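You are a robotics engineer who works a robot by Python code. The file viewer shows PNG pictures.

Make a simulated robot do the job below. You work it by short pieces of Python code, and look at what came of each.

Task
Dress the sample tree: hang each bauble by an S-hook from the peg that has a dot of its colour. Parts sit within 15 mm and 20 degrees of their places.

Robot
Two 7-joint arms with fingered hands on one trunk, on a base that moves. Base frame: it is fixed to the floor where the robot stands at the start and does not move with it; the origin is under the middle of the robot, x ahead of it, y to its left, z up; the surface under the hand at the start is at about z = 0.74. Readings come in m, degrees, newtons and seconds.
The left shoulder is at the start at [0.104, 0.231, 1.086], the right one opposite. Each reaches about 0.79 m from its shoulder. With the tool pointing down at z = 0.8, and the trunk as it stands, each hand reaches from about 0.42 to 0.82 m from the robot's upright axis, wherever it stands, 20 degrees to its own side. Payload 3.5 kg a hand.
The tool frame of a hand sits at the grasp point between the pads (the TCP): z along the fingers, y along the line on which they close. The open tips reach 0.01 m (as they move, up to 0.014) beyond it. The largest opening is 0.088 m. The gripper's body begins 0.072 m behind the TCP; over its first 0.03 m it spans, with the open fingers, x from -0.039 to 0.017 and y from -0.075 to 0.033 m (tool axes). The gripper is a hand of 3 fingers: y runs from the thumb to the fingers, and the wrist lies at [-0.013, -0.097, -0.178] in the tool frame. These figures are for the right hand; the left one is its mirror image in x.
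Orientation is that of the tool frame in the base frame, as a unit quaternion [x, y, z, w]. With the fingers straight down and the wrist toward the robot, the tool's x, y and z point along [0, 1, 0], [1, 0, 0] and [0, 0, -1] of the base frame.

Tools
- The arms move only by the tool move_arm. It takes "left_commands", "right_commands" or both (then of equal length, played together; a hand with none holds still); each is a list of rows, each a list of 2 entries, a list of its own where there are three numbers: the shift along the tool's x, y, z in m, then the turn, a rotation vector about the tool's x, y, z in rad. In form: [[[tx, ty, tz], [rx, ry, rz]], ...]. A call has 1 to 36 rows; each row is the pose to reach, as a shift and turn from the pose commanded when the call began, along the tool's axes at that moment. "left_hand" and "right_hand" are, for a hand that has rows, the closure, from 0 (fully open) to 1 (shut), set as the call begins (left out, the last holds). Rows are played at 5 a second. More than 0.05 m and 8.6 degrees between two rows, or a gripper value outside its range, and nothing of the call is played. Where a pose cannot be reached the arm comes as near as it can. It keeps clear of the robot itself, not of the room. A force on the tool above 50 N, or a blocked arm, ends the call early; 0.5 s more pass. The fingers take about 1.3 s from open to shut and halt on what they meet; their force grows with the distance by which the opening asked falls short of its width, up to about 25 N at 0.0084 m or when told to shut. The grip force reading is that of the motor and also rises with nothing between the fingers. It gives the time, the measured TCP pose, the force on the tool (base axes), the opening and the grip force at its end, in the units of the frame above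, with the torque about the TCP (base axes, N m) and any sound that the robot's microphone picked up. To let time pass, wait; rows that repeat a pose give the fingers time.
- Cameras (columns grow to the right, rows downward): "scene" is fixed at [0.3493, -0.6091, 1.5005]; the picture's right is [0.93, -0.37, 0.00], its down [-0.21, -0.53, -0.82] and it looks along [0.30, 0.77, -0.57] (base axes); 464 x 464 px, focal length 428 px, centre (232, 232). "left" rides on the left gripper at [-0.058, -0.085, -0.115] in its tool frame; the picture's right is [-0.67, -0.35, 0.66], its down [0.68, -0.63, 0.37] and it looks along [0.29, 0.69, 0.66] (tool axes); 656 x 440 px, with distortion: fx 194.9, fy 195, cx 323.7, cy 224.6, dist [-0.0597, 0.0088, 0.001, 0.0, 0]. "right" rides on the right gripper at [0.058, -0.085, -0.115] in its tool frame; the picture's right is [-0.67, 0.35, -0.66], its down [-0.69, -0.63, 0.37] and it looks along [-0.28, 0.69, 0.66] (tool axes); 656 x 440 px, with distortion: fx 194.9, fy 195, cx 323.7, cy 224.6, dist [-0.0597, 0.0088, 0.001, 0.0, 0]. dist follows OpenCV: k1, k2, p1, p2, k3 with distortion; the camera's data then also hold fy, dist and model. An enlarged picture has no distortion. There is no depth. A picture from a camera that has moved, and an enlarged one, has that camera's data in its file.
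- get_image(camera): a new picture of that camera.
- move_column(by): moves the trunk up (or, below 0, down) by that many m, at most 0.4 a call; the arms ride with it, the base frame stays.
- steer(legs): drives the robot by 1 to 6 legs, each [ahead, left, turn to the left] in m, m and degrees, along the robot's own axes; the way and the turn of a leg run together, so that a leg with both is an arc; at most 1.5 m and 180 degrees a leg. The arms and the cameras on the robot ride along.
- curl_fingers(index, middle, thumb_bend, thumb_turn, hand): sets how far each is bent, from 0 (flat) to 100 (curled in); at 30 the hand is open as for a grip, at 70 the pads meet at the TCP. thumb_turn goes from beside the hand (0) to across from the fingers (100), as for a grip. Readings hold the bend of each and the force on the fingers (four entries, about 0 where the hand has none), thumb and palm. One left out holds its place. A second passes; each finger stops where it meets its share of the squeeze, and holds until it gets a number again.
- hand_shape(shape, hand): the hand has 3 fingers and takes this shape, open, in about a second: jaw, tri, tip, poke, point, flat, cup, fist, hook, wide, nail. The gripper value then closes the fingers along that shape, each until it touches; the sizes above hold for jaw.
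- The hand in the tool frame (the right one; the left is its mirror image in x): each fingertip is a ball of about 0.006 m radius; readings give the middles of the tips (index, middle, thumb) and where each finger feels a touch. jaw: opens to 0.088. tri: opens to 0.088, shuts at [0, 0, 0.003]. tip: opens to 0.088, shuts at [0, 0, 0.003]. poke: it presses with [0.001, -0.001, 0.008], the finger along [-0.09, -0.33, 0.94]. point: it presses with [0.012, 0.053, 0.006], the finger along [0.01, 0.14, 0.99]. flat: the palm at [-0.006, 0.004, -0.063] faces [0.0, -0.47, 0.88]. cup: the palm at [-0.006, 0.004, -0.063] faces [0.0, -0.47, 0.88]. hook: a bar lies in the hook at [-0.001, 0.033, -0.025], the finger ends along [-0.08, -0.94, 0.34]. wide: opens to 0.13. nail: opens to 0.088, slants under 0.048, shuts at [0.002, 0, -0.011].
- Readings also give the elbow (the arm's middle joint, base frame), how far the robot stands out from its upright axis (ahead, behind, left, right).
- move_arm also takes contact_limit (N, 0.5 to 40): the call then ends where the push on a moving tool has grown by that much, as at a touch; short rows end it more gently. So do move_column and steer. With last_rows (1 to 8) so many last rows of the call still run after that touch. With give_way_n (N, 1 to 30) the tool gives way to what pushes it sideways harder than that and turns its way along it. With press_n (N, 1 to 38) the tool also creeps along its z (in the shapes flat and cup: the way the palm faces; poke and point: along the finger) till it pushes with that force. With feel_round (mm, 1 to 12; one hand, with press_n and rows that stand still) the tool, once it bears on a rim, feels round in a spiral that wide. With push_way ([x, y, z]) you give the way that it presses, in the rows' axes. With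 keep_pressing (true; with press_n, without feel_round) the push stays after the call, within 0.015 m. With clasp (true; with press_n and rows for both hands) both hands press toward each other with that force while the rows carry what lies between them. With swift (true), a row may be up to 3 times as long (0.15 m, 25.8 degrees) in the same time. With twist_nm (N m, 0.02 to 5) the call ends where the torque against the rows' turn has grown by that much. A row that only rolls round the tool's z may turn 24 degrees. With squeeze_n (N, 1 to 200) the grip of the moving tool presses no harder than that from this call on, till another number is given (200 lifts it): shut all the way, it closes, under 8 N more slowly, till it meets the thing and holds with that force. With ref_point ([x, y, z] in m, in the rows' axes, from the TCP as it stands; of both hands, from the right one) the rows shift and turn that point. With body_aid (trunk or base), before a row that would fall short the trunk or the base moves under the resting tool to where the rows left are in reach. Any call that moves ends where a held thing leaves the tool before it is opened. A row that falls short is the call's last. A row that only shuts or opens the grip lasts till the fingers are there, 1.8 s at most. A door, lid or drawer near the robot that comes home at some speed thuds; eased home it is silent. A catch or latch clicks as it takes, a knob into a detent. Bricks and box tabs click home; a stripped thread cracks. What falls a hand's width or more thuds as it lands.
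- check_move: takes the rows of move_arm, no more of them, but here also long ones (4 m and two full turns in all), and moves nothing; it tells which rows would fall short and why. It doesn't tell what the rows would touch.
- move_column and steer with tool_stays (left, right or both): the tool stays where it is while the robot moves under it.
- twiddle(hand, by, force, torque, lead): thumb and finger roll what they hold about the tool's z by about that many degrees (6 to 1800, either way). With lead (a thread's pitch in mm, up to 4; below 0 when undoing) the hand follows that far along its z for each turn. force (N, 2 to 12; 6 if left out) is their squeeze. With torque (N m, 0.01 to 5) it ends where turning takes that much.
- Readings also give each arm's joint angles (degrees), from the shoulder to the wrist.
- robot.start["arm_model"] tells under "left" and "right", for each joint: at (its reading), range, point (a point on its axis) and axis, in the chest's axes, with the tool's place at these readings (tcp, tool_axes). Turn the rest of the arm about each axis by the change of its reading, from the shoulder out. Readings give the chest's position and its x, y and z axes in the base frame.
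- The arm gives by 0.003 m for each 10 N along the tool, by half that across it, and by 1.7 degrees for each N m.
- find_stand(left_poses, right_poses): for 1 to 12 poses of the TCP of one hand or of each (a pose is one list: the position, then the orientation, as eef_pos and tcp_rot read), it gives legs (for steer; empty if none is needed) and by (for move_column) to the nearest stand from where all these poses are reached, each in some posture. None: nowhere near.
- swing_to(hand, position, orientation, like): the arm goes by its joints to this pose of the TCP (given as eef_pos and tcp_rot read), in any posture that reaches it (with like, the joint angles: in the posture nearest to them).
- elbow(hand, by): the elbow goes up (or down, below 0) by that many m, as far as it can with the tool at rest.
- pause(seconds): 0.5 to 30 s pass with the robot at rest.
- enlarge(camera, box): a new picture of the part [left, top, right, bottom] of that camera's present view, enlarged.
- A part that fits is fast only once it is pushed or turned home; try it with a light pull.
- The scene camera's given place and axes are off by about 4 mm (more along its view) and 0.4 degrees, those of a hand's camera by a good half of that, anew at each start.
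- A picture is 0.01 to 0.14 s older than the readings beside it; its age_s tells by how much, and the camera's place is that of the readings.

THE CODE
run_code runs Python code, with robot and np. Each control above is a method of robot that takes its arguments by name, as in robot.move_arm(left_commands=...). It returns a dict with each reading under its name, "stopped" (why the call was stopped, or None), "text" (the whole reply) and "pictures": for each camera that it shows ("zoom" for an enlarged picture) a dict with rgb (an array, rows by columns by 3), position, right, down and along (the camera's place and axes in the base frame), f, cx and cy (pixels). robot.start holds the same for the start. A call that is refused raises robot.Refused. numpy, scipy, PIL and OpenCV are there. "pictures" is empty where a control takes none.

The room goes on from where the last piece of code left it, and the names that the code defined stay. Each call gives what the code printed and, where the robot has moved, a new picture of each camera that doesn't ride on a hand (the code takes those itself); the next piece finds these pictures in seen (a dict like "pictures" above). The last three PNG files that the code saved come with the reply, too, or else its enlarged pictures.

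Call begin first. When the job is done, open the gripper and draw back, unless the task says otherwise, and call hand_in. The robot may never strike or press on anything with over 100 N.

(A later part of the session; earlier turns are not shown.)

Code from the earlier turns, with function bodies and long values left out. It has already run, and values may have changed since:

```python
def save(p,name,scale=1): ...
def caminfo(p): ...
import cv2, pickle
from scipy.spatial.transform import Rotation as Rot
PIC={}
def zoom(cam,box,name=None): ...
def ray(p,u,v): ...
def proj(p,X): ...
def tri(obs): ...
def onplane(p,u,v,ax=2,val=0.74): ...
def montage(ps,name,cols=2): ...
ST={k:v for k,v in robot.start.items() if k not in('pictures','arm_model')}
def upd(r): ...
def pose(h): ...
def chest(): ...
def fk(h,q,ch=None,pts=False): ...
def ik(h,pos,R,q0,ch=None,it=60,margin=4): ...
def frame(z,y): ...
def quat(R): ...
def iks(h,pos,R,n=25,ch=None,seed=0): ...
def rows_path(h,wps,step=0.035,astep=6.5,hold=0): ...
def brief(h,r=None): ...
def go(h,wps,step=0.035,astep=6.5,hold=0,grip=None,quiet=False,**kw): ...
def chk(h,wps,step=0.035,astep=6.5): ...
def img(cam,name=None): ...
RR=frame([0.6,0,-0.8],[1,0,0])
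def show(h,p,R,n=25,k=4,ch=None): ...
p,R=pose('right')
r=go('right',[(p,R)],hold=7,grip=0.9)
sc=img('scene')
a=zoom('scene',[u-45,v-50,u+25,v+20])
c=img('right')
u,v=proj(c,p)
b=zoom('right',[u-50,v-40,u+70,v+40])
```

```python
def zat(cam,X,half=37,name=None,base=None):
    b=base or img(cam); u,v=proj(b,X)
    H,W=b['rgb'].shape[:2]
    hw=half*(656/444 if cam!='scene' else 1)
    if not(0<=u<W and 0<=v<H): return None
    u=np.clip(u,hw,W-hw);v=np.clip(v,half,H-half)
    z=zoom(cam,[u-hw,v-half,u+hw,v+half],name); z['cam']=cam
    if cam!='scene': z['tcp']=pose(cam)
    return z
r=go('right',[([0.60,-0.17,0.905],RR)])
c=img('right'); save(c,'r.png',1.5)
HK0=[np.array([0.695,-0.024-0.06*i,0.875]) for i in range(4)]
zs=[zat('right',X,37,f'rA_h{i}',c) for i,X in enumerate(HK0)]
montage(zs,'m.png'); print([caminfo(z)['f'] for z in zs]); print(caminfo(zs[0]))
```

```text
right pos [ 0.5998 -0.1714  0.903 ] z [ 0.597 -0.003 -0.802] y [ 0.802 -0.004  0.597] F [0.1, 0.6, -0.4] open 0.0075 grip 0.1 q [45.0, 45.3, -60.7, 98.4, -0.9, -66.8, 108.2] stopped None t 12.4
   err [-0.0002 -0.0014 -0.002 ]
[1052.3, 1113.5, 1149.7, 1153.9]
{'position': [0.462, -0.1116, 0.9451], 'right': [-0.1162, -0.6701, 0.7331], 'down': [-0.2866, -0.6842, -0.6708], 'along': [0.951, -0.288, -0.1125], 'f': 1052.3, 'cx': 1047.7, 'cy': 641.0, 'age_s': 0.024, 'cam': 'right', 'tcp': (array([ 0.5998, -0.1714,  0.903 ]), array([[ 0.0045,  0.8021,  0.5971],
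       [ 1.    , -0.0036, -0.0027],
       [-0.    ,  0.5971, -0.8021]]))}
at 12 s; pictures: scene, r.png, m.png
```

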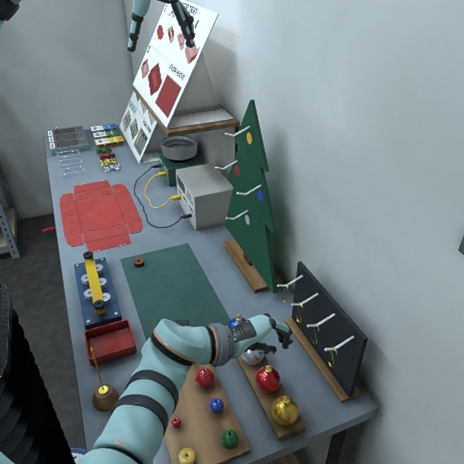

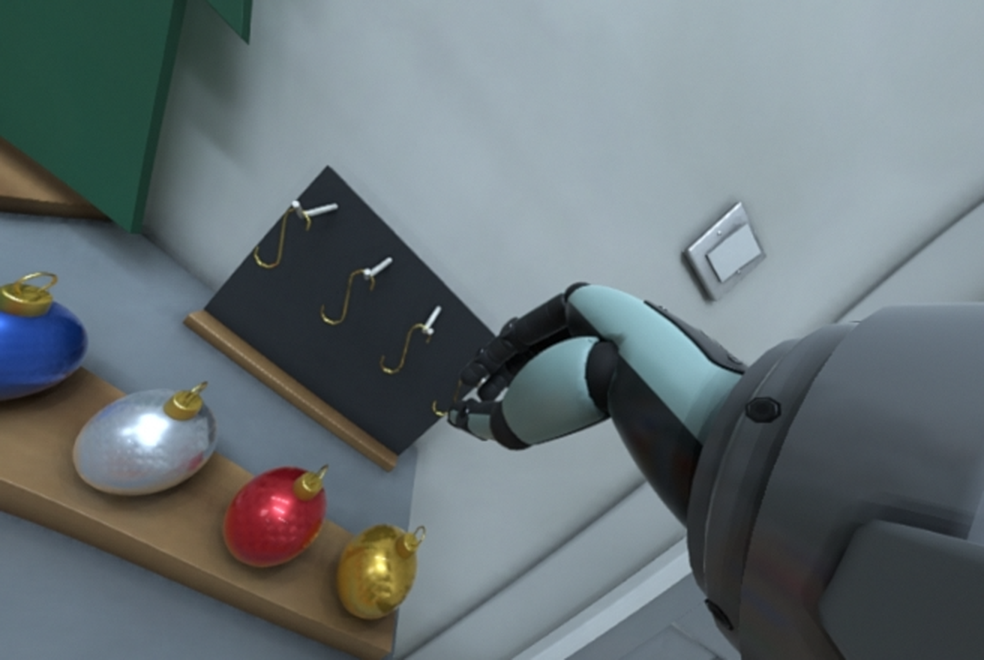

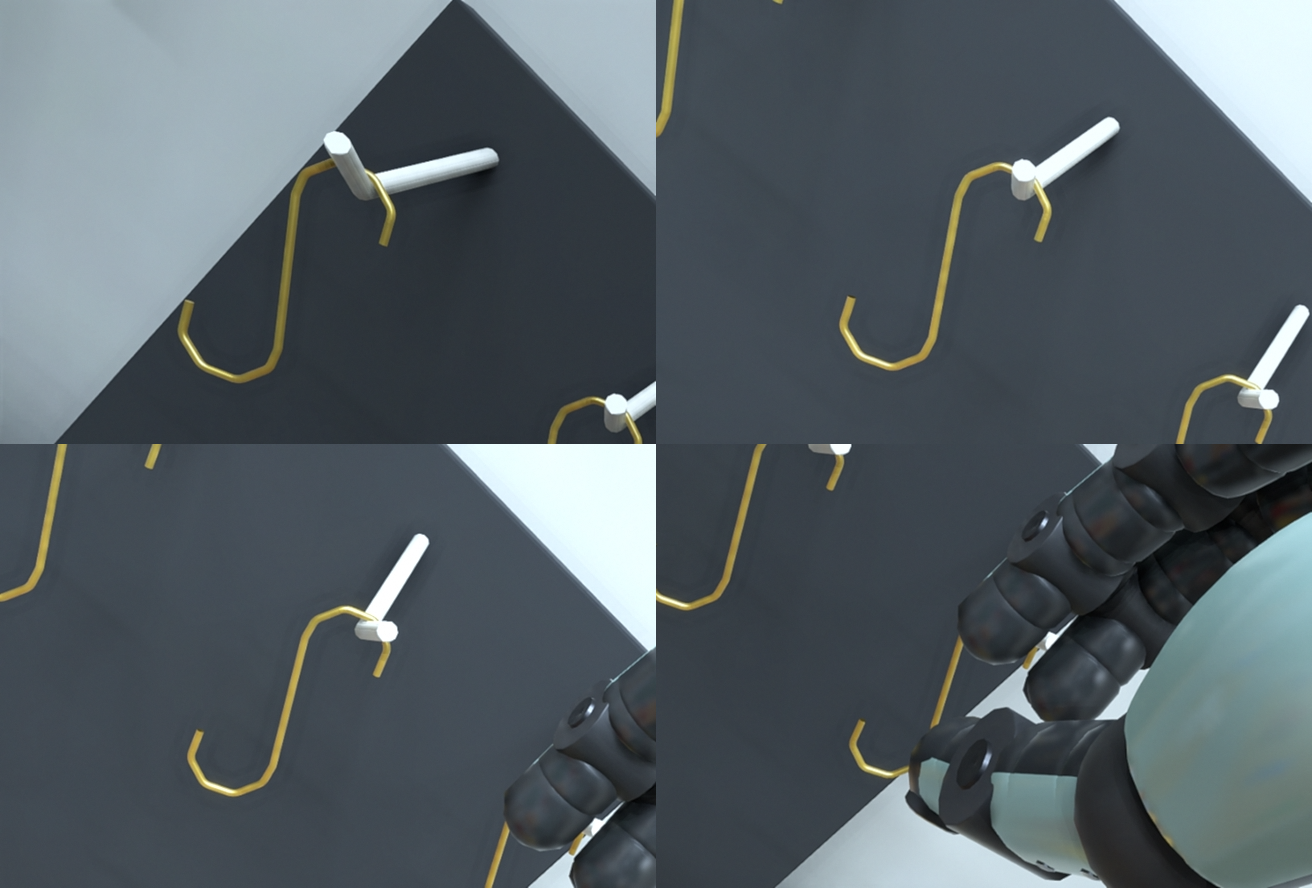

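```python
P=PIC['rA_h1']
hv=[(195,297),(188,326),(204,357),(236,368),(268,356),(279,336),(302,197),(312,178),(344,166),(376,177),(392,209),(382,241)]
H=np.array([onplane(P,u,v,0,0.695) for u,v in hv]); print(((H-H.mean(0))*1000).round(1),H.mean(0))
FE={f'rp{i}':np.array([0.70,-0.024-0.06*i,0.885]) for i in range(4)}
FE.update(tp_gold=np.array([0.70,0.235,1.125]),tp_red=np.array([0.695,0.30,1.015]),tp_blue=np.array([0.695,0.157,1.018]),tp_silver=np.array([0.69,0.224,0.913]))
FE.update(b_blue=np.array([0.5975,-0.003,0.80]),b_silver=np.array([0.5994,-0.074,0.80]),b_red=np.array([0.601,-0.146,0.80]),b_gold=np.array([0.603,-0.218,0.80]))
VIEWS={}
def capture(cam,name,keys=None):
    b=img(cam); V={'base':b,'cam':cam,'z':{}}
    for k,X in FE.items():
        if keys and k not in keys: continue
        d=X-np.array(b['position']); zc=d@np.array(b['along'])
        if zc<0.45*np.linalg.norm(d): continue
        half=max(37 if cam!='scene' else 30,b['f']*0.045/np.linalg.norm(d))
        z=zat(cam,X,half,None,b)
        if z is not None: V['z'][k]=z
    VIEWS[name]=V; print(name,list(V['z'])); return V
capture('right','rA')
RB=frame([0.45,0.45,-0.77],[1,1,0])
RC=frame([0,0,-1],[1,0.3,0])
chk('right',[([0.56,-0.05,0.97],RB)])
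```

```text
[[ -0.    8.6 -17.4]
 [ -0.    5.8 -23. ]
 [ -0.   -0.3 -25.8]
 [ -0.   -6.1 -23.2]
 [ -0.   -8.7 -16.8]
 [ -0.   -7.5 -12.1]
 [ -0.    7.5  12.6]
 [ -0.    8.6  16.8]
 [ -0.    6.   22.9]
 [ -0.    0.5  25.8]
 [ -0.   -5.7  23.3]
 [ -0.   -8.6  17.1]] [ 0.695  -0.0831  0.8621]
rA ['rp0', 'rp1', 'rp2', 'rp3', 'b_blue', 'b_silver', 'b_red', 'b_gold']
every row is in reach
right fingertips at the last pose, as now bent (base frame): [[0.563, -0.039, 0.974], [0.573, -0.049, 0.974], [0.554, -0.055, 0.961]]
at 12 s; pictures: scene, 043_zoom.png, 044_zoom.png, 045_zoom.png
```

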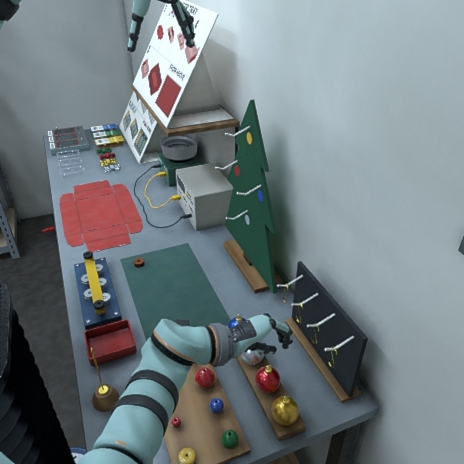

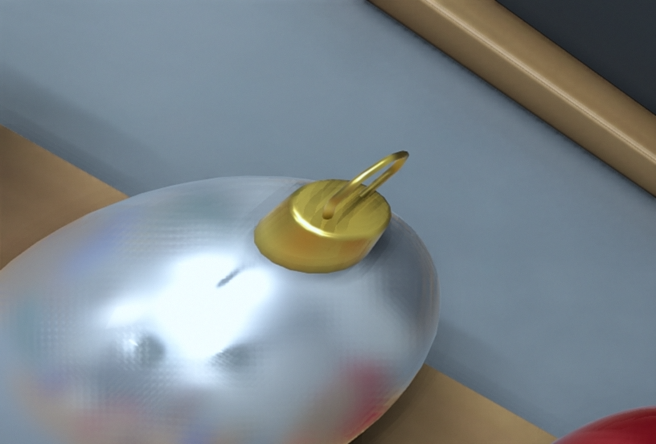

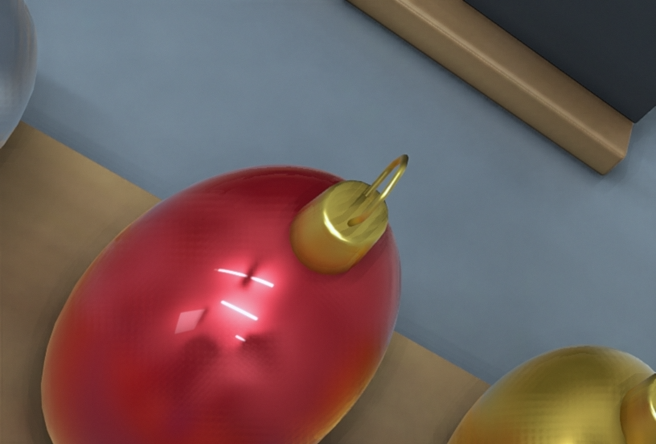

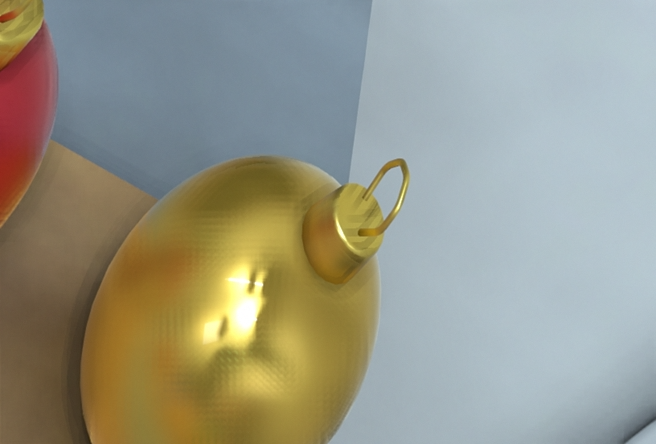

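```python
for k in FE:
    if k.startswith('b_'): FE[k][2]=0.81
def safe_go(h,wps,**kw):
    r=robot.check_move(**{h+'_commands':rows_path(h,wps,kw.get('step',0.035),kw.get('astep',6.5))})
    if not r['text'].startswith('every row is in reach'): print('NOT MOVED:',r['text']); return None
    return go(h,wps,**kw)
if safe_go('right',[([0.57,-0.17,0.95],RR),([0.58,-0.10,0.96],RB)],hold=2): capture('right','rB')
if safe_go('right',[([0.60,-0.16,0.93],RC)],hold=2): capture('right','rC')
RD=frame([0.2,0.3,-0.9],[0.5,0.85,0])
if safe_go('right',[([0.60,0.02,0.97],RD)],hold=2): capture('right','rD')
montage([VIEWS[k]['base'] for k in ('rB','rC','rD') if k in VIEWS],'m.png')
```

```text
right pos [ 0.5794 -0.0984  0.9599] z [ 0.455  0.446 -0.77 ] y [0.546 0.543 0.638] F [-0.4, 0.1, 1.1] open 0.0075 grip 0.2 q [54.7, 55.8, -65.7, 96.2, -14.6, -7.3, 89.9] stopped None t 15.5
   err [-0.0006  0.0016 -0.0001]
rB ['rp0', 'rp1', 'rp2', 'rp3', 'tp_gold', 'tp_red', 'tp_blue', 'tp_silver', 'b_blue', 'b_silver', 'b_red']
right pos [ 0.5996 -0.1613  0.9313] z [ 0.  0. -1.] y [0.957 0.29  0.   ] F [-0.8, -0.1, 0.2] open 0.0075 grip 0.1 q [111.5, 41.0, -137.5, 86.1, 67.6, -15.5, 86.1] stopped None t 18.7
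   err [-0.0004 -0.0013  0.0013]
rC ['rp0', 'rp1', 'rp2', 'rp3', 'b_blue', 'b_silver', 'b_red', 'b_gold']
right pos [0.6014 0.0193 0.9706] z [ 0.207  0.31  -0.928] y [0.462 0.805 0.372] F [-0.4, -0.6, -0.2] open 0.0075 grip 0.0 q [98.8, 36.2, -112.8, 76.1, 36.4, 8.2, 64.4] stopped None t 21.1
   err [ 0.0014 -0.0007  0.0006]
rD ['rp0', 'rp1', 'tp_gold', 'tp_red', 'tp_blue', 'tp_silver', 'b_blue']
at 21 s; pictures: scene, m.png
```

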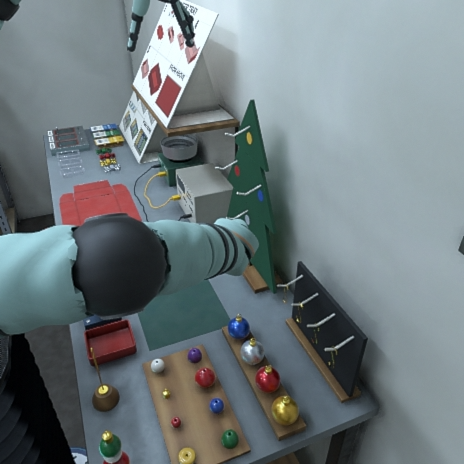

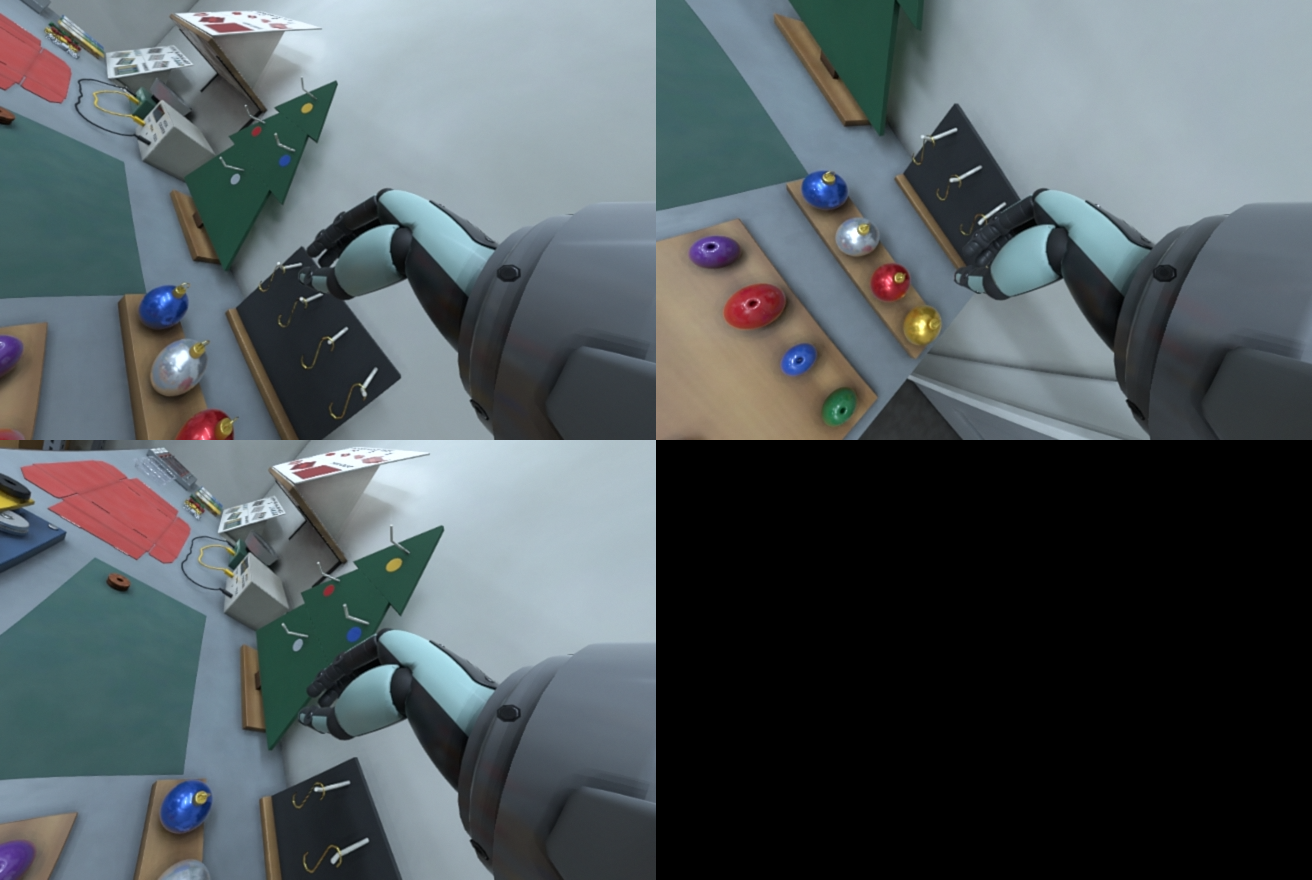

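```python
import warnings; warnings.filterwarnings('ignore')
def Rx(a): return Rot.from_euler('x',a,degrees=True).as_matrix()
def Ry(a): return Rot.from_euler('y',a,degrees=True).as_matrix()
def Rz(a): return Rot.from_euler('z',a,degrees=True).as_matrix()
nn=np.array([0,0.86,-0.51]);nn/=np.linalg.norm(nn); dd=np.array([0,-nn[2],nn[1]])
RG=frame([1,0,0],nn)
RT=Ry(15)@Rx(-45)@RG
tasks=[('h0',[0.695,-0.02,0.867],RG),('h3',[0.698,-0.2,0.867],RG),('t0',[0.6,0.02,0.85],RT),('t3',[0.6,-0.2,0.85],RT),('sil',[0.675,0.225,0.90],RG),('red',[0.677,0.30,1.0],RG),('gold',[0.68,0.235,1.11],RG)]
cp,cR=chest()
for dy,dx in ((0,0),(0.12,0),(0.2,0),(0.12,-0.05)):
    print('base',dx,dy)
    for nm,p,R in tasks:
        o=iks('right',p,R,14,(cp+[dx,dy,0],cR)); print('  ',nm,[(round(m),q.round().astype(int).tolist(),el.round(2).tolist()) for m,q,el in o[:2]])
```

```text
base 0 0
   h0 [(16, [50, 10, -40, 46, -148, 7, 66], [0.28, -0.23, 1.01]), (9, [46, -14, 20, 46, -143, 31, -14], [0.24, -0.14, 0.99])]
   h3 [(11, [47, -7, 48, 54, -153, 62, -37], [0.25, -0.19, 0.99]), (8, [52, 38, -64, 55, -156, -10, 113], [0.28, -0.37, 1.05])]
   t0 [(17, [41, -6, -28, 67, 17, -75, -107], [0.23, -0.17, 0.97]), (5, [78, 16, -94, 68, -159, 58, 89], [0.34, -0.22, 1.12])]
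   t3 [(42, [28, 19, -16, 88, 39, -76, -126], [0.19, -0.31, 0.95]), (5, [31, -18, 26, 88, 18, -82, -165], [0.18, -0.15, 0.95])]
   sil []
   red []
   gold []
base 0 0.12
   h0 [(12, [44, -11, 38, 56, -150, 53, -29], [0.24, -0.05, 0.98]), (11, [51, 31, -58, 56, -153, -2, 99], [0.28, -0.22, 1.04])]
   h3 [(40, [63, 45, -97, 42, -120, -37, 118], [0.29, -0.27, 1.1]), (19, [72, 42, -128, 41, -85, -49, 114], [0.31, -0.25, 1.12])]
   t0 [(32, [33, 9, -23, 83, 29, -78, -116], [0.21, -0.13, 0.95]), (4, [29, -19, 9, 83, 9, -76, -148], [0.17, -0.01, 0.95])]
   t3 [(29, [24, 27, -4, 85, 52, -73, -143], [0.17, -0.24, 0.96]), (18, [40, 57, -51, 86, -146, 45, 41], [0.21, -0.34, 1.07])]
   sil [(9, [54, -14, -12, 37, 11, -13, -115], [0.26, -0.0, 1.02]), (4, [54, -19, 3, 37, 20, -14, -139], [0.25, 0.02, 1.02])]
   red [(4, [69, -19, -14, 33, -4, -24, -87], [0.28, 0.04, 1.08]), (4, [69, -19, -13, 32, -4, -24, -87], [0.28, 0.04, 1.08])]
   gold [(11, [64, -12, -10, 64, 19, -54, -96], [0.29, 0.0, 1.06]), (10, [63, -13, -9, 64, 19, -54, -97], [0.29, 0.01, 1.06])]
base 0 0.2
   h0 [(7, [48, -7, 54, 55, -157, 67, -41], [0.26, 0.01, 0.99]), (6, [52, 40, -64, 55, -158, -12, 116], [0.27, -0.18, 1.06])]
   h3 []
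   t0 [(40, [29, 17, -18, 88, 37, -77, -124], [0.19, -0.1, 0.95]), (4, [30, -19, 24, 88, 16, -80, -163], [0.17, 0.06, 0.95])]
   t3 [(35, [34, 59, -41, 78, -129, 42, 19], [0.19, -0.27, 1.07]), (16, [24, 32, 3, 78, 61, -71, -156], [0.17, -0.19, 0.97])]
   sil [(13, [42, -10, -5, 57, 34, -27, -139], [0.23, 0.04, 0.98]), (6, [42, -17, 8, 57, 36, -31, -153], [0.22, 0.07, 0.98])]
   red [(10, [53, -13, -11, 59, 15, -38, -106], [0.26, 0.07, 1.02]), (4, [52, -19, -1, 59, 14, -38, -118], [0.25, 0.1, 1.02])]
   gold [(23, [57, 0, -14, 78, 32, -61, -95], [0.29, 0.02, 1.03]), (14, [56, -9, -3, 78, 29, -63, -106], [0.28, 0.05, 1.03])]
base -0.05 0.12
   h0 [(20, [60, 0, 49, 22, -138, 42, -45], [0.26, -0.09, 1.05]), (19, [74, 0, 128, 22, 7, -48, 138], [0.27, -0.08, 1.08])]
   h3 []
   t0 [(30, [42, 7, -21, 68, 29, -70, -121], [0.2, -0.12, 0.98]), (20, [86, 28, -113, 69, -144, 35, 100], [0.3, -0.16, 1.17])]
   t3 [(36, [60, 56, -79, 71, -128, 30, 48], [0.22, -0.31, 1.12]), (32, [80, 54, -115, 71, -131, 12, 84], [0.26, -0.28, 1.19])]
   sil []
   red []
   gold [(13, [76, -10, -7, 42, 22, -40, -104], [0.26, 0.01, 1.12]), (12, [76, -11, -4, 42, 22, -40, -105], [0.26, 0.01, 1.12])]
at 21 s; pictures: none, as the robot has not moved
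```

```python
CH0=(np.array(robot.start['chest position']),np.array(robot.start['chest axes']).T)
def selfmotion(h,p,R,ch,n=30):
    o=iks(h,p,R,n,ch); seen=[];out=[]
    for m,q,el in o:
        if all(np.abs(q-s).max()>35 for s in seen): seen.append(q); out.append((round(m),q.round().astype(int).tolist(),round(float(el[2]),2)))
    return out
for dy in (0.1,0.25):
    print('base',dy)
    for nm,p,R in tasks:
        print('  ',nm,selfmotion('right',p,R,(CH0[0]+[0,dy,0],CH0[1]),24)[:5])
```

```text
base 0.1
   h0 [(48, [72, 55, -69, 96, 12, -27, -33], 0.99), (37, [43, 14, -6, 94, 50, -56, -115], 0.81), (22, [110, 51, -125, 95, -24, -39, 45], 1.13), (5, [50, -18, 31, 95, 45, -78, -144], 0.83), (5, [54, 43, -39, 95, -159, 35, 84], 0.9)]
   h3 [(56, [55, 70, -52, 88, -66, 8, 24], 0.99), (36, [38, 31, 8, 87, 83, -60, -136], 0.84), (30, [68, 75, -72, 88, -134, -5, 106], 1.03), (21, [103, 71, -126, 88, -77, -32, 84], 1.12), (17, [98, -6, 117, 88, 134, 116, -80], 1.0)]
   t0 [(35, [57, 29, -38, 109, 59, -109, -77], 0.88), (22, [44, -1, -11, 108, 138, 119, -7], 0.81), (12, [43, -11, -4, 108, 30, -117, -118], 0.81), (10, [133, 34, -137, 109, -148, 38, 137], 1.22), (7, [96, 50, -88, 110, -157, 74, 85], 1.07)]
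   t3 [(31, [36, 55, -13, 113, 72, -89, -107], 0.9), (31, [36, 16, 15, 113, 64, -121, -125], 0.8), (18, [118, 79, -129, 114, -146, 30, 95], 1.17), (9, [124, -12, 138, 114, -21, -83, 120], 1.11), (8, [37, 60, -18, 113, -156, 83, 27], 0.92)]
   sil [(10, [58, -13, -16, 76, 11, -53, -94], 0.86), (4, [133, 3, -143, 76, 16, -42, 61], 1.17)]
   red [(15, [83, -8, -29, 62, 18, -60, -67], 0.96), (5, [79, -18, -14, 62, 157, 59, 67], 0.94), (4, [120, 11, -99, 63, -160, 42, 150], 1.14), (4, [144, -4, -143, 63, 34, -23, 43], 1.2), (4, [139, 2, -132, 63, -154, 28, -168], 1.19)]
   gold [(24, [90, 1, -23, 75, 36, -77, -68], 1.0), (10, [115, 26, -73, 76, -154, 55, 116], 1.14), (6, [86, -17, 1, 74, 155, 80, 46], 0.97), (4, [152, 16, -134, 75, -149, 18, -168], 1.28), (4, [156, 11, -143, 75, 23, -14, 47], 1.29)]
base 0.25
   h0 [(52, [67, 72, -69, 92, -36, -3, 6], 1.02), (52, [73, 74, -79, 92, -68, -7, 44], 1.04), (41, [38, 29, 5, 90, 77, -58, -131], 0.83), (20, [63, 71, -63, 92, -144, 3, 109], 1.01), (12, [99, -11, 117, 92, 137, 113, -78], 1.0)]
   h3 [(63, [58, 77, -60, 65, -9, 36, -43], 1.02), (62, [40, 57, -7, 64, -79, 52, -14], 0.92), (46, [42, 40, 22, 64, -118, 75, -17], 0.87), (32, [89, 78, -115, 65, -119, -45, 130], 1.09), (29, [90, 20, 118, 65, 126, 120, -84], 1.0)]
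   t0 [(29, [44, 50, -24, 115, 67, -94, -95], 0.9), (25, [39, 2, 12, 115, 51, -124, -126], 0.79), (15, [106, 73, -110, 117, -149, 47, 91], 1.14), (13, [38, 9, 7, 115, 151, 122, -24], 0.8), (6, [53, 63, -41, 116, -158, 81, 46], 0.97)]
   t3 [(46, [30, 83, -20, 98, -117, 53, 16], 1.02), (35, [25, 56, 8, 98, 85, -85, -137], 0.9), (32, [101, 95, -115, 99, -91, 20, 29], 1.14), (24, [71, 1, 79, 100, 117, 133, -100], 0.9), (17, [49, 12, 51, 99, 63, -133, -155], 0.83)]
   sil [(26, [47, 3, -11, 97, 35, -63, -103], 0.82), (12, [125, 34, -135, 98, -3, -49, 53], 1.18)]
   red [(22, [64, -1, -14, 92, 31, -75, -86], 0.88), (4, [145, 20, -143, 93, 6, -38, 63], 1.26), (4, [62, -18, 3, 92, 160, 77, 31], 0.87)]
   gold [(48, [79, 25, -22, 96, 56, -83, -68], 0.98), (9, [92, 43, -47, 97, -155, 65, 92], 1.06), (7, [76, -11, 13, 96, 157, 100, 21], 0.93), (4, [155, 37, -143, 97, -4, -21, 56], 1.32)]
at 21 s; pictures: none, as the robot has not moved
```

```python
if safe_go('right',[([0.55,-0.10,1.0],RB),([0.52,-0.28,1.02],RR)],hold=2): capture('right','rE')
print(ST['right_elbow'])
def mir(R): M=np.diag([1,-1,1.]); return M@R@np.diag([-1,1,1.])
LR=mir(RR)
chk('left',[([0.52,0.15,1.15],frame([0.2,0,-1],[1,0,0])),([0.56,0.15,1.02],LR)])
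```

```text
right pos [ 0.5181 -0.2789  1.0191] z [ 0.602  0.002 -0.798] y [0.798 0.001 0.602] F [0.2, 0.0, -0.1] open 0.0075 grip 0.1 q [23.3, 66.6, -28.8, 128.2, 18.6, -66.5, 90.0] stopped None t 24.3
   err [-0.0019  0.0011 -0.0009]
rE ['rp0', 'rp1', 'rp2', 'rp3', 'b_silver', 'b_red', 'b_gold']
[0.1372, -0.5015, 1.0881]
every row is in reach
left fingertips at the last pose, as now bent (base frame): [[0.599, 0.146, 1.05], [0.601, 0.16, 1.05], [0.519, 0.151, 0.991]]
at 24 s; pictures: scene, 091_zoom.png, 092_zoom.png, 093_zoom.png
```

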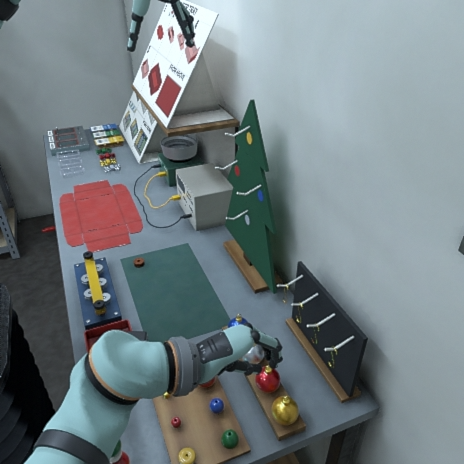

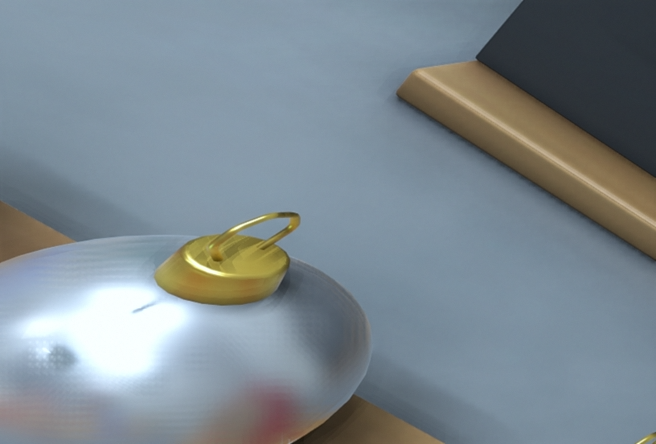

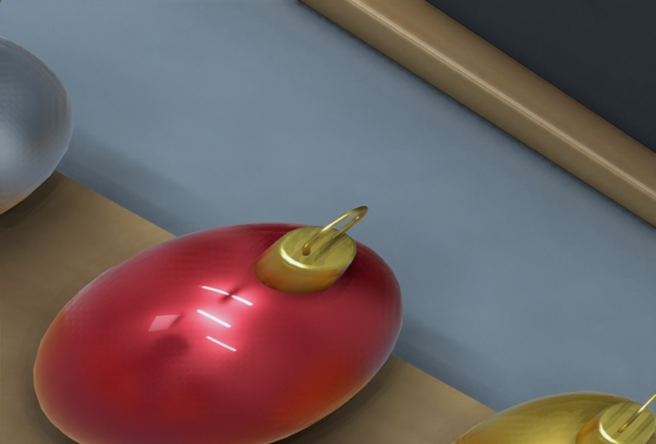

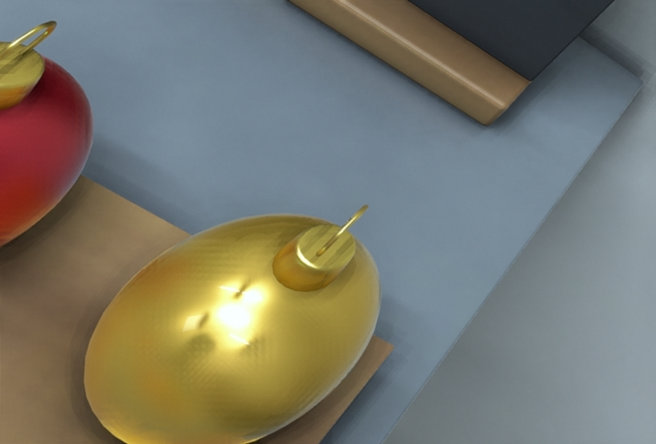

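```python
capture('scene','s0')
if safe_go('left',[([0.52,0.15,1.15],frame([0.2,0,-1],[1,0,0])),([0.55,0.30,1.04],LR)],hold=2,grip=0.9): capture('left','lA')
LB=mir(RB)
if safe_go('left',[([0.56,0.17,0.94],LB)],hold=2): capture('left','lB')
LC=frame([0.1,-0.2,-1],[0.6,-0.8,0])
if safe_go('left',[([0.58,0.04,0.92],LC)],hold=2): capture('left','lC')
montage([VIEWS[k]['base'] for k in ('lA','lB','lC') if k in VIEWS],'m.png')
```

```text
s0 ['rp0', 'rp1', 'rp2', 'rp3', 'tp_gold', 'tp_red', 'tp_blue', 'tp_silver', 'b_blue', 'b_silver', 'b_red', 'b_gold']
left pos [0.5499 0.2995 1.0431] z [ 0.596  0.006 -0.803] y [ 0.803 -0.     0.596] F [-0.6, -0.3, 1.1] open 0.007 grip 0.0 q [67.8, 85.7, -80.6, 123.2, 13.3, -59.5, 120.8] stopped None t 28.0
   err [-0.0001 -0.0005  0.0031]
lA ['rp0', 'tp_gold', 'tp_red', 'tp_blue', 'tp_silver']
left pos [0.5611 0.1706 0.9385] z [ 0.455 -0.45  -0.768] y [ 0.542 -0.544  0.64 ] F [0.9, 0.1, 0.7] open 0.007 grip 0.1 q [34.8, 56.0, -42.5, 95.2, -71.5, 12.2, 125.3] stopped None t 29.9
   err [ 0.0011  0.0006 -0.0015]
lB ['rp0', 'rp1', 'rp2', 'rp3', 'tp_gold', 'tp_red', 'tp_blue', 'tp_silver', 'b_blue', 'b_silver', 'b_red', 'b_gold']
left pos [0.5755 0.0421 0.922 ] z [ 0.096 -0.194 -0.976] y [ 0.588 -0.781  0.213] F [-0.3, 0.4, -0.4] open 0.007 grip 0.0 q [94.8, 41.6, -112.9, 81.5, -43.3, 5.4, 146.6] stopped None t 31.6
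   err [-0.0045  0.0021  0.002 ]
lC ['rp0', 'rp1', 'rp2', 'rp3', 'tp_blue', 'b_blue', 'b_silver', 'b_red', 'b_gold']
at 32 s; pictures: scene, m.png
```

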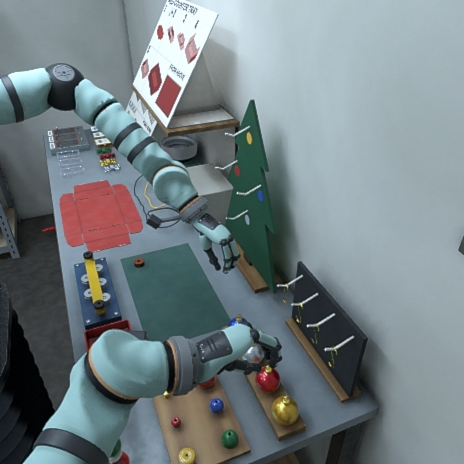

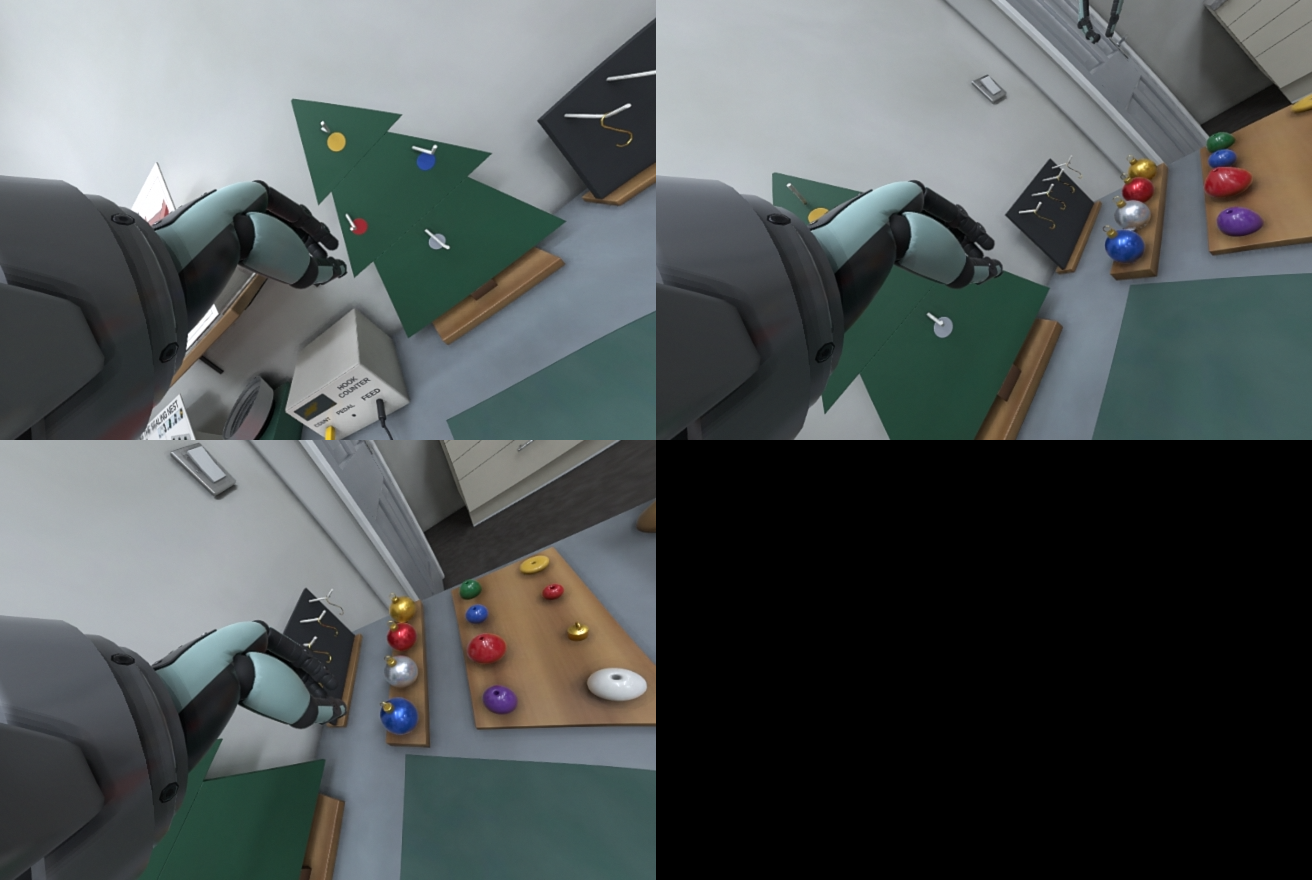

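```python
if safe_go('left',[([0.57,0.05,0.93],frame([0.55,-0.2,-0.8],[1,-0.3,0]))],hold=3): capture('left','lD')
from scipy import ndimage as ndi
from scipy.optimize import least_squares
CAL={'left':np.zeros(6),'right':np.zeros(6),'scene':np.zeros(6)}
def corr(p,cam=None,cal=None,extra=None):
    cam=cam or p['cam']; c=CAL[cam] if cal is None else cal
    if extra is not None: c=c+extra
    M=np.c_[p['right'],p['down'],p['along']]
    M2=M@Rot.from_rotvec(c[3:]).as_matrix()
    q=dict(p); q['position']=np.array(p['position'])+M@c[:3]; q['right'],q['down'],q['along']=M2.T
    return q
def hookpts(R=0.0086,c=0.0172):
    a=np.radians([0,-45,-90,-135,-180,-210])
    lo=np.c_[0*a,R*np.cos(a),R*np.sin(a)-c]
    return np.r_[lo,-lo[::-1]]
HV=hookpts()
def xf(x,V): return Rot.from_rotvec(x[3:6]).apply(V)+x[:3]
def samples(V,step,trim=0.0008):
    out=[]
    for i in range(len(V)-1):
        L=np.linalg.norm(V[i+1]-V[i]); n=max(1,int(round((L-2*trim)/step)))
        for k in range(n): out.append((i,(trim+(L-2*trim)*(k+.5)/n)/L))
    return out
def gradimg(p,sig=1.0):
    if '_g' not in p:
        I=p['rgb'].astype(np.float32)
        p['_g']=np.stack([ndi.gaussian_filter(I[...,k],sig) for k in range(3)],-1)
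    return p['_g']
def featimg(p,kind):
    key='_f'+kind
    if key not in p:
        I=gradimg(p)
        if kind=='gold':
            s=I.sum(-1)/3+25; F=np.clip(((I[...,0]+I[...,1])/2-I[...,2]-0.8*np.abs(I[...,0]-I[...,1]-10))/s,0,0.5)*2
        else: F=I.min(-1)/255
        p[key]=F.astype(np.float32)
    return p[key]
def coarse(p,pc,V,rad,kind,W=40):
    uv=proj(pc,V); dist=(V.mean(0)-pc['position'])@pc['along']; rho=rad*p['f']/dist
    F=featimg(p,kind);Hh,Ww=F.shape
    m1=np.zeros((Hh,Ww),np.uint8);m2=m1.copy()
    pts=np.round(uv*8).astype(np.int32)
    cv2.polylines(m1,[pts],False,1,max(1,int(round(2*rho))),cv2.LINE_8,3); cv2.polylines(m2,[pts],False,1,int(round(2*rho+8)),cv2.LINE_8,3)
    if m1.sum()<20: return None,0
    ring=(m2>0)&(m1==0); Tm=m1/m1.sum()-ring/max(1,ring.sum())
    Fp=cv2.copyMakeBorder(F,W,W,W,W,cv2.BORDER_REPLICATE)
    C=cv2.matchTemplate(Fp,Tm.astype(np.float32),cv2.TM_CCORR)
    j=np.unravel_index(C.argmax(),C.shape)
    return np.array([j[1]-W,j[0]-W],float),float(C.max())
def ridge(p,pc,V,rad,shift=(0,0),W=4,step=0.002,trim=0.0008,kind='gold',thr=4):
    I=gradimg(p);F=featimg(p,kind);Hh,Ww=F.shape;out=[]
    for i,t in samples(V,step,trim):
        X=V[i]*(1-t)+V[i+1]*t; e=V[i+1]-V[i];e/=np.linalg.norm(e)
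        d=X-pc['position'];d/=np.linalg.norm(d); nrm=np.cross(e,d)
        if np.linalg.norm(nrm)<0.35: continue
        nrm/=np.linalg.norm(nrm)
        q=proj(pc,np.array([X,X+e*1e-3,X+nrm*rad,X-nrm*rad])); tg=q[1]-q[0];tg/=np.linalg.norm(tg);n2=np.array([-tg[1],tg[0]])
        rho=abs((q[2]-q[3])@n2)/2; c=q[0]+shift
        if not(8<c[0]<Ww-8 and 8<c[1]<Hh-8): continue
        s=np.arange(-W-rho-3,W+rho+3.01,0.25)
        P=c+s[:,None]*n2
        prof=np.stack([sum(ndi.map_coordinates(I[...,k],(P+o*tg).T[::-1],order=1,mode='nearest') for o in(-1,0,1))/3 for k in range(3)],-1)
        g=np.linalg.norm(np.gradient(prof,0.25,axis=0),axis=1)
        fp=ndi.map_coordinates(F,P.T[::-1],order=1,mode='nearest')
        t0=np.arange(-W,W+.01,0.25)
        ga,gb=np.interp(t0-rho,s,g),np.interp(t0+rho,s,g)
        sc=np.sqrt(ga*gb); k=sc.argmax()
        if k in(0,len(t0)-1) or sc[k]<thr: continue
        fin=np.interp(t0[k]+np.linspace(-.6,.6,5)*rho,s,fp).mean()
        if kind=='gold' and fin<0.2: continue
        if kind=='white' and fin<0.35: continue
        out.append((i,*(c+t0[k]*n2)))
    return np.array(out).reshape(-1,3)
def lineres(pc,V,obs):
    uv=proj(pc,V); i=obs[:,0].astype(int); a=uv[i];t=uv[i+1]-a;t=t/np.linalg.norm(t,axis=1)[:,None]
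    d=obs[:,1:]-a; return d[:,0]*t[:,1]-d[:,1]*t[:,0]
OBJ={}
for i in range(4):
    y=-0.0232-0.06*i; x=0.6766+0.0014*i
    OBJ[f'rp{i}']=np.array([[x+0.0564,y+0.0014,0.9035],[x+0.018,y+0.0004,0.8885],[x,y,0.897]])
    OBJ[f'hk{i}']=np.array([x+0.018,y,0.8655,0,0,0])
for k,v in dict(gold=[0.6637,0.2356,1.1323],red=[0.6592,0.3004,1.0209],blue=[0.6582,0.1569,1.0248],silver=[0.6551,0.2236,0.9208]).items():
    v=np.array(v);OBJ['tp_'+k]=np.array([v+[0.056,0.001,0.008],v+[0.018,0,-0.006],v])
def draw(p,pc,Vs,obs=(),shift=(0,0)):
    im=np.ascontiguousarray(p['rgb'].astype(np.uint8).copy())
    for V in Vs: cv2.polylines(im,[np.round((proj(pc,V)+shift)*8).astype(np.int32)],False,(255,0,255),1,cv2.LINE_AA,3)
    for o in obs:
        for r_ in o: cv2.circle(im,(int(round(r_[1])),int(round(r_[2]))),1,(0,255,255),-1)
    return im
ims=[]
for vn in ('rA','rB','rC','lB','lD','s0'):
    p=VIEWS[vn]['z']['rp1'];pc=corr(p)
    ims.append(draw(p,pc,[OBJ['rp1'],xf(OBJ['hk1'],HV)]))
montage(ims,'m.png')
```

```text
left pos [0.5717 0.0476 0.9305] z [ 0.556 -0.206 -0.805] y [ 0.78  -0.205  0.591] F [-0.8, 0.1, 0.4] open 0.007 grip 0.1 q [87.4, 40.4, -111.3, 102.2, 8.0, -71.4, 148.1] stopped None t 33.7
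   err [ 0.0017 -0.0024  0.0005]
lD ['rp0', 'rp1', 'rp2', 'rp3', 'tp_gold', 'tp_red', 'tp_blue', 'tp_silver', 'b_blue', 'b_silver', 'b_red', 'b_gold']
at 34 s; pictures: scene, m.png
```

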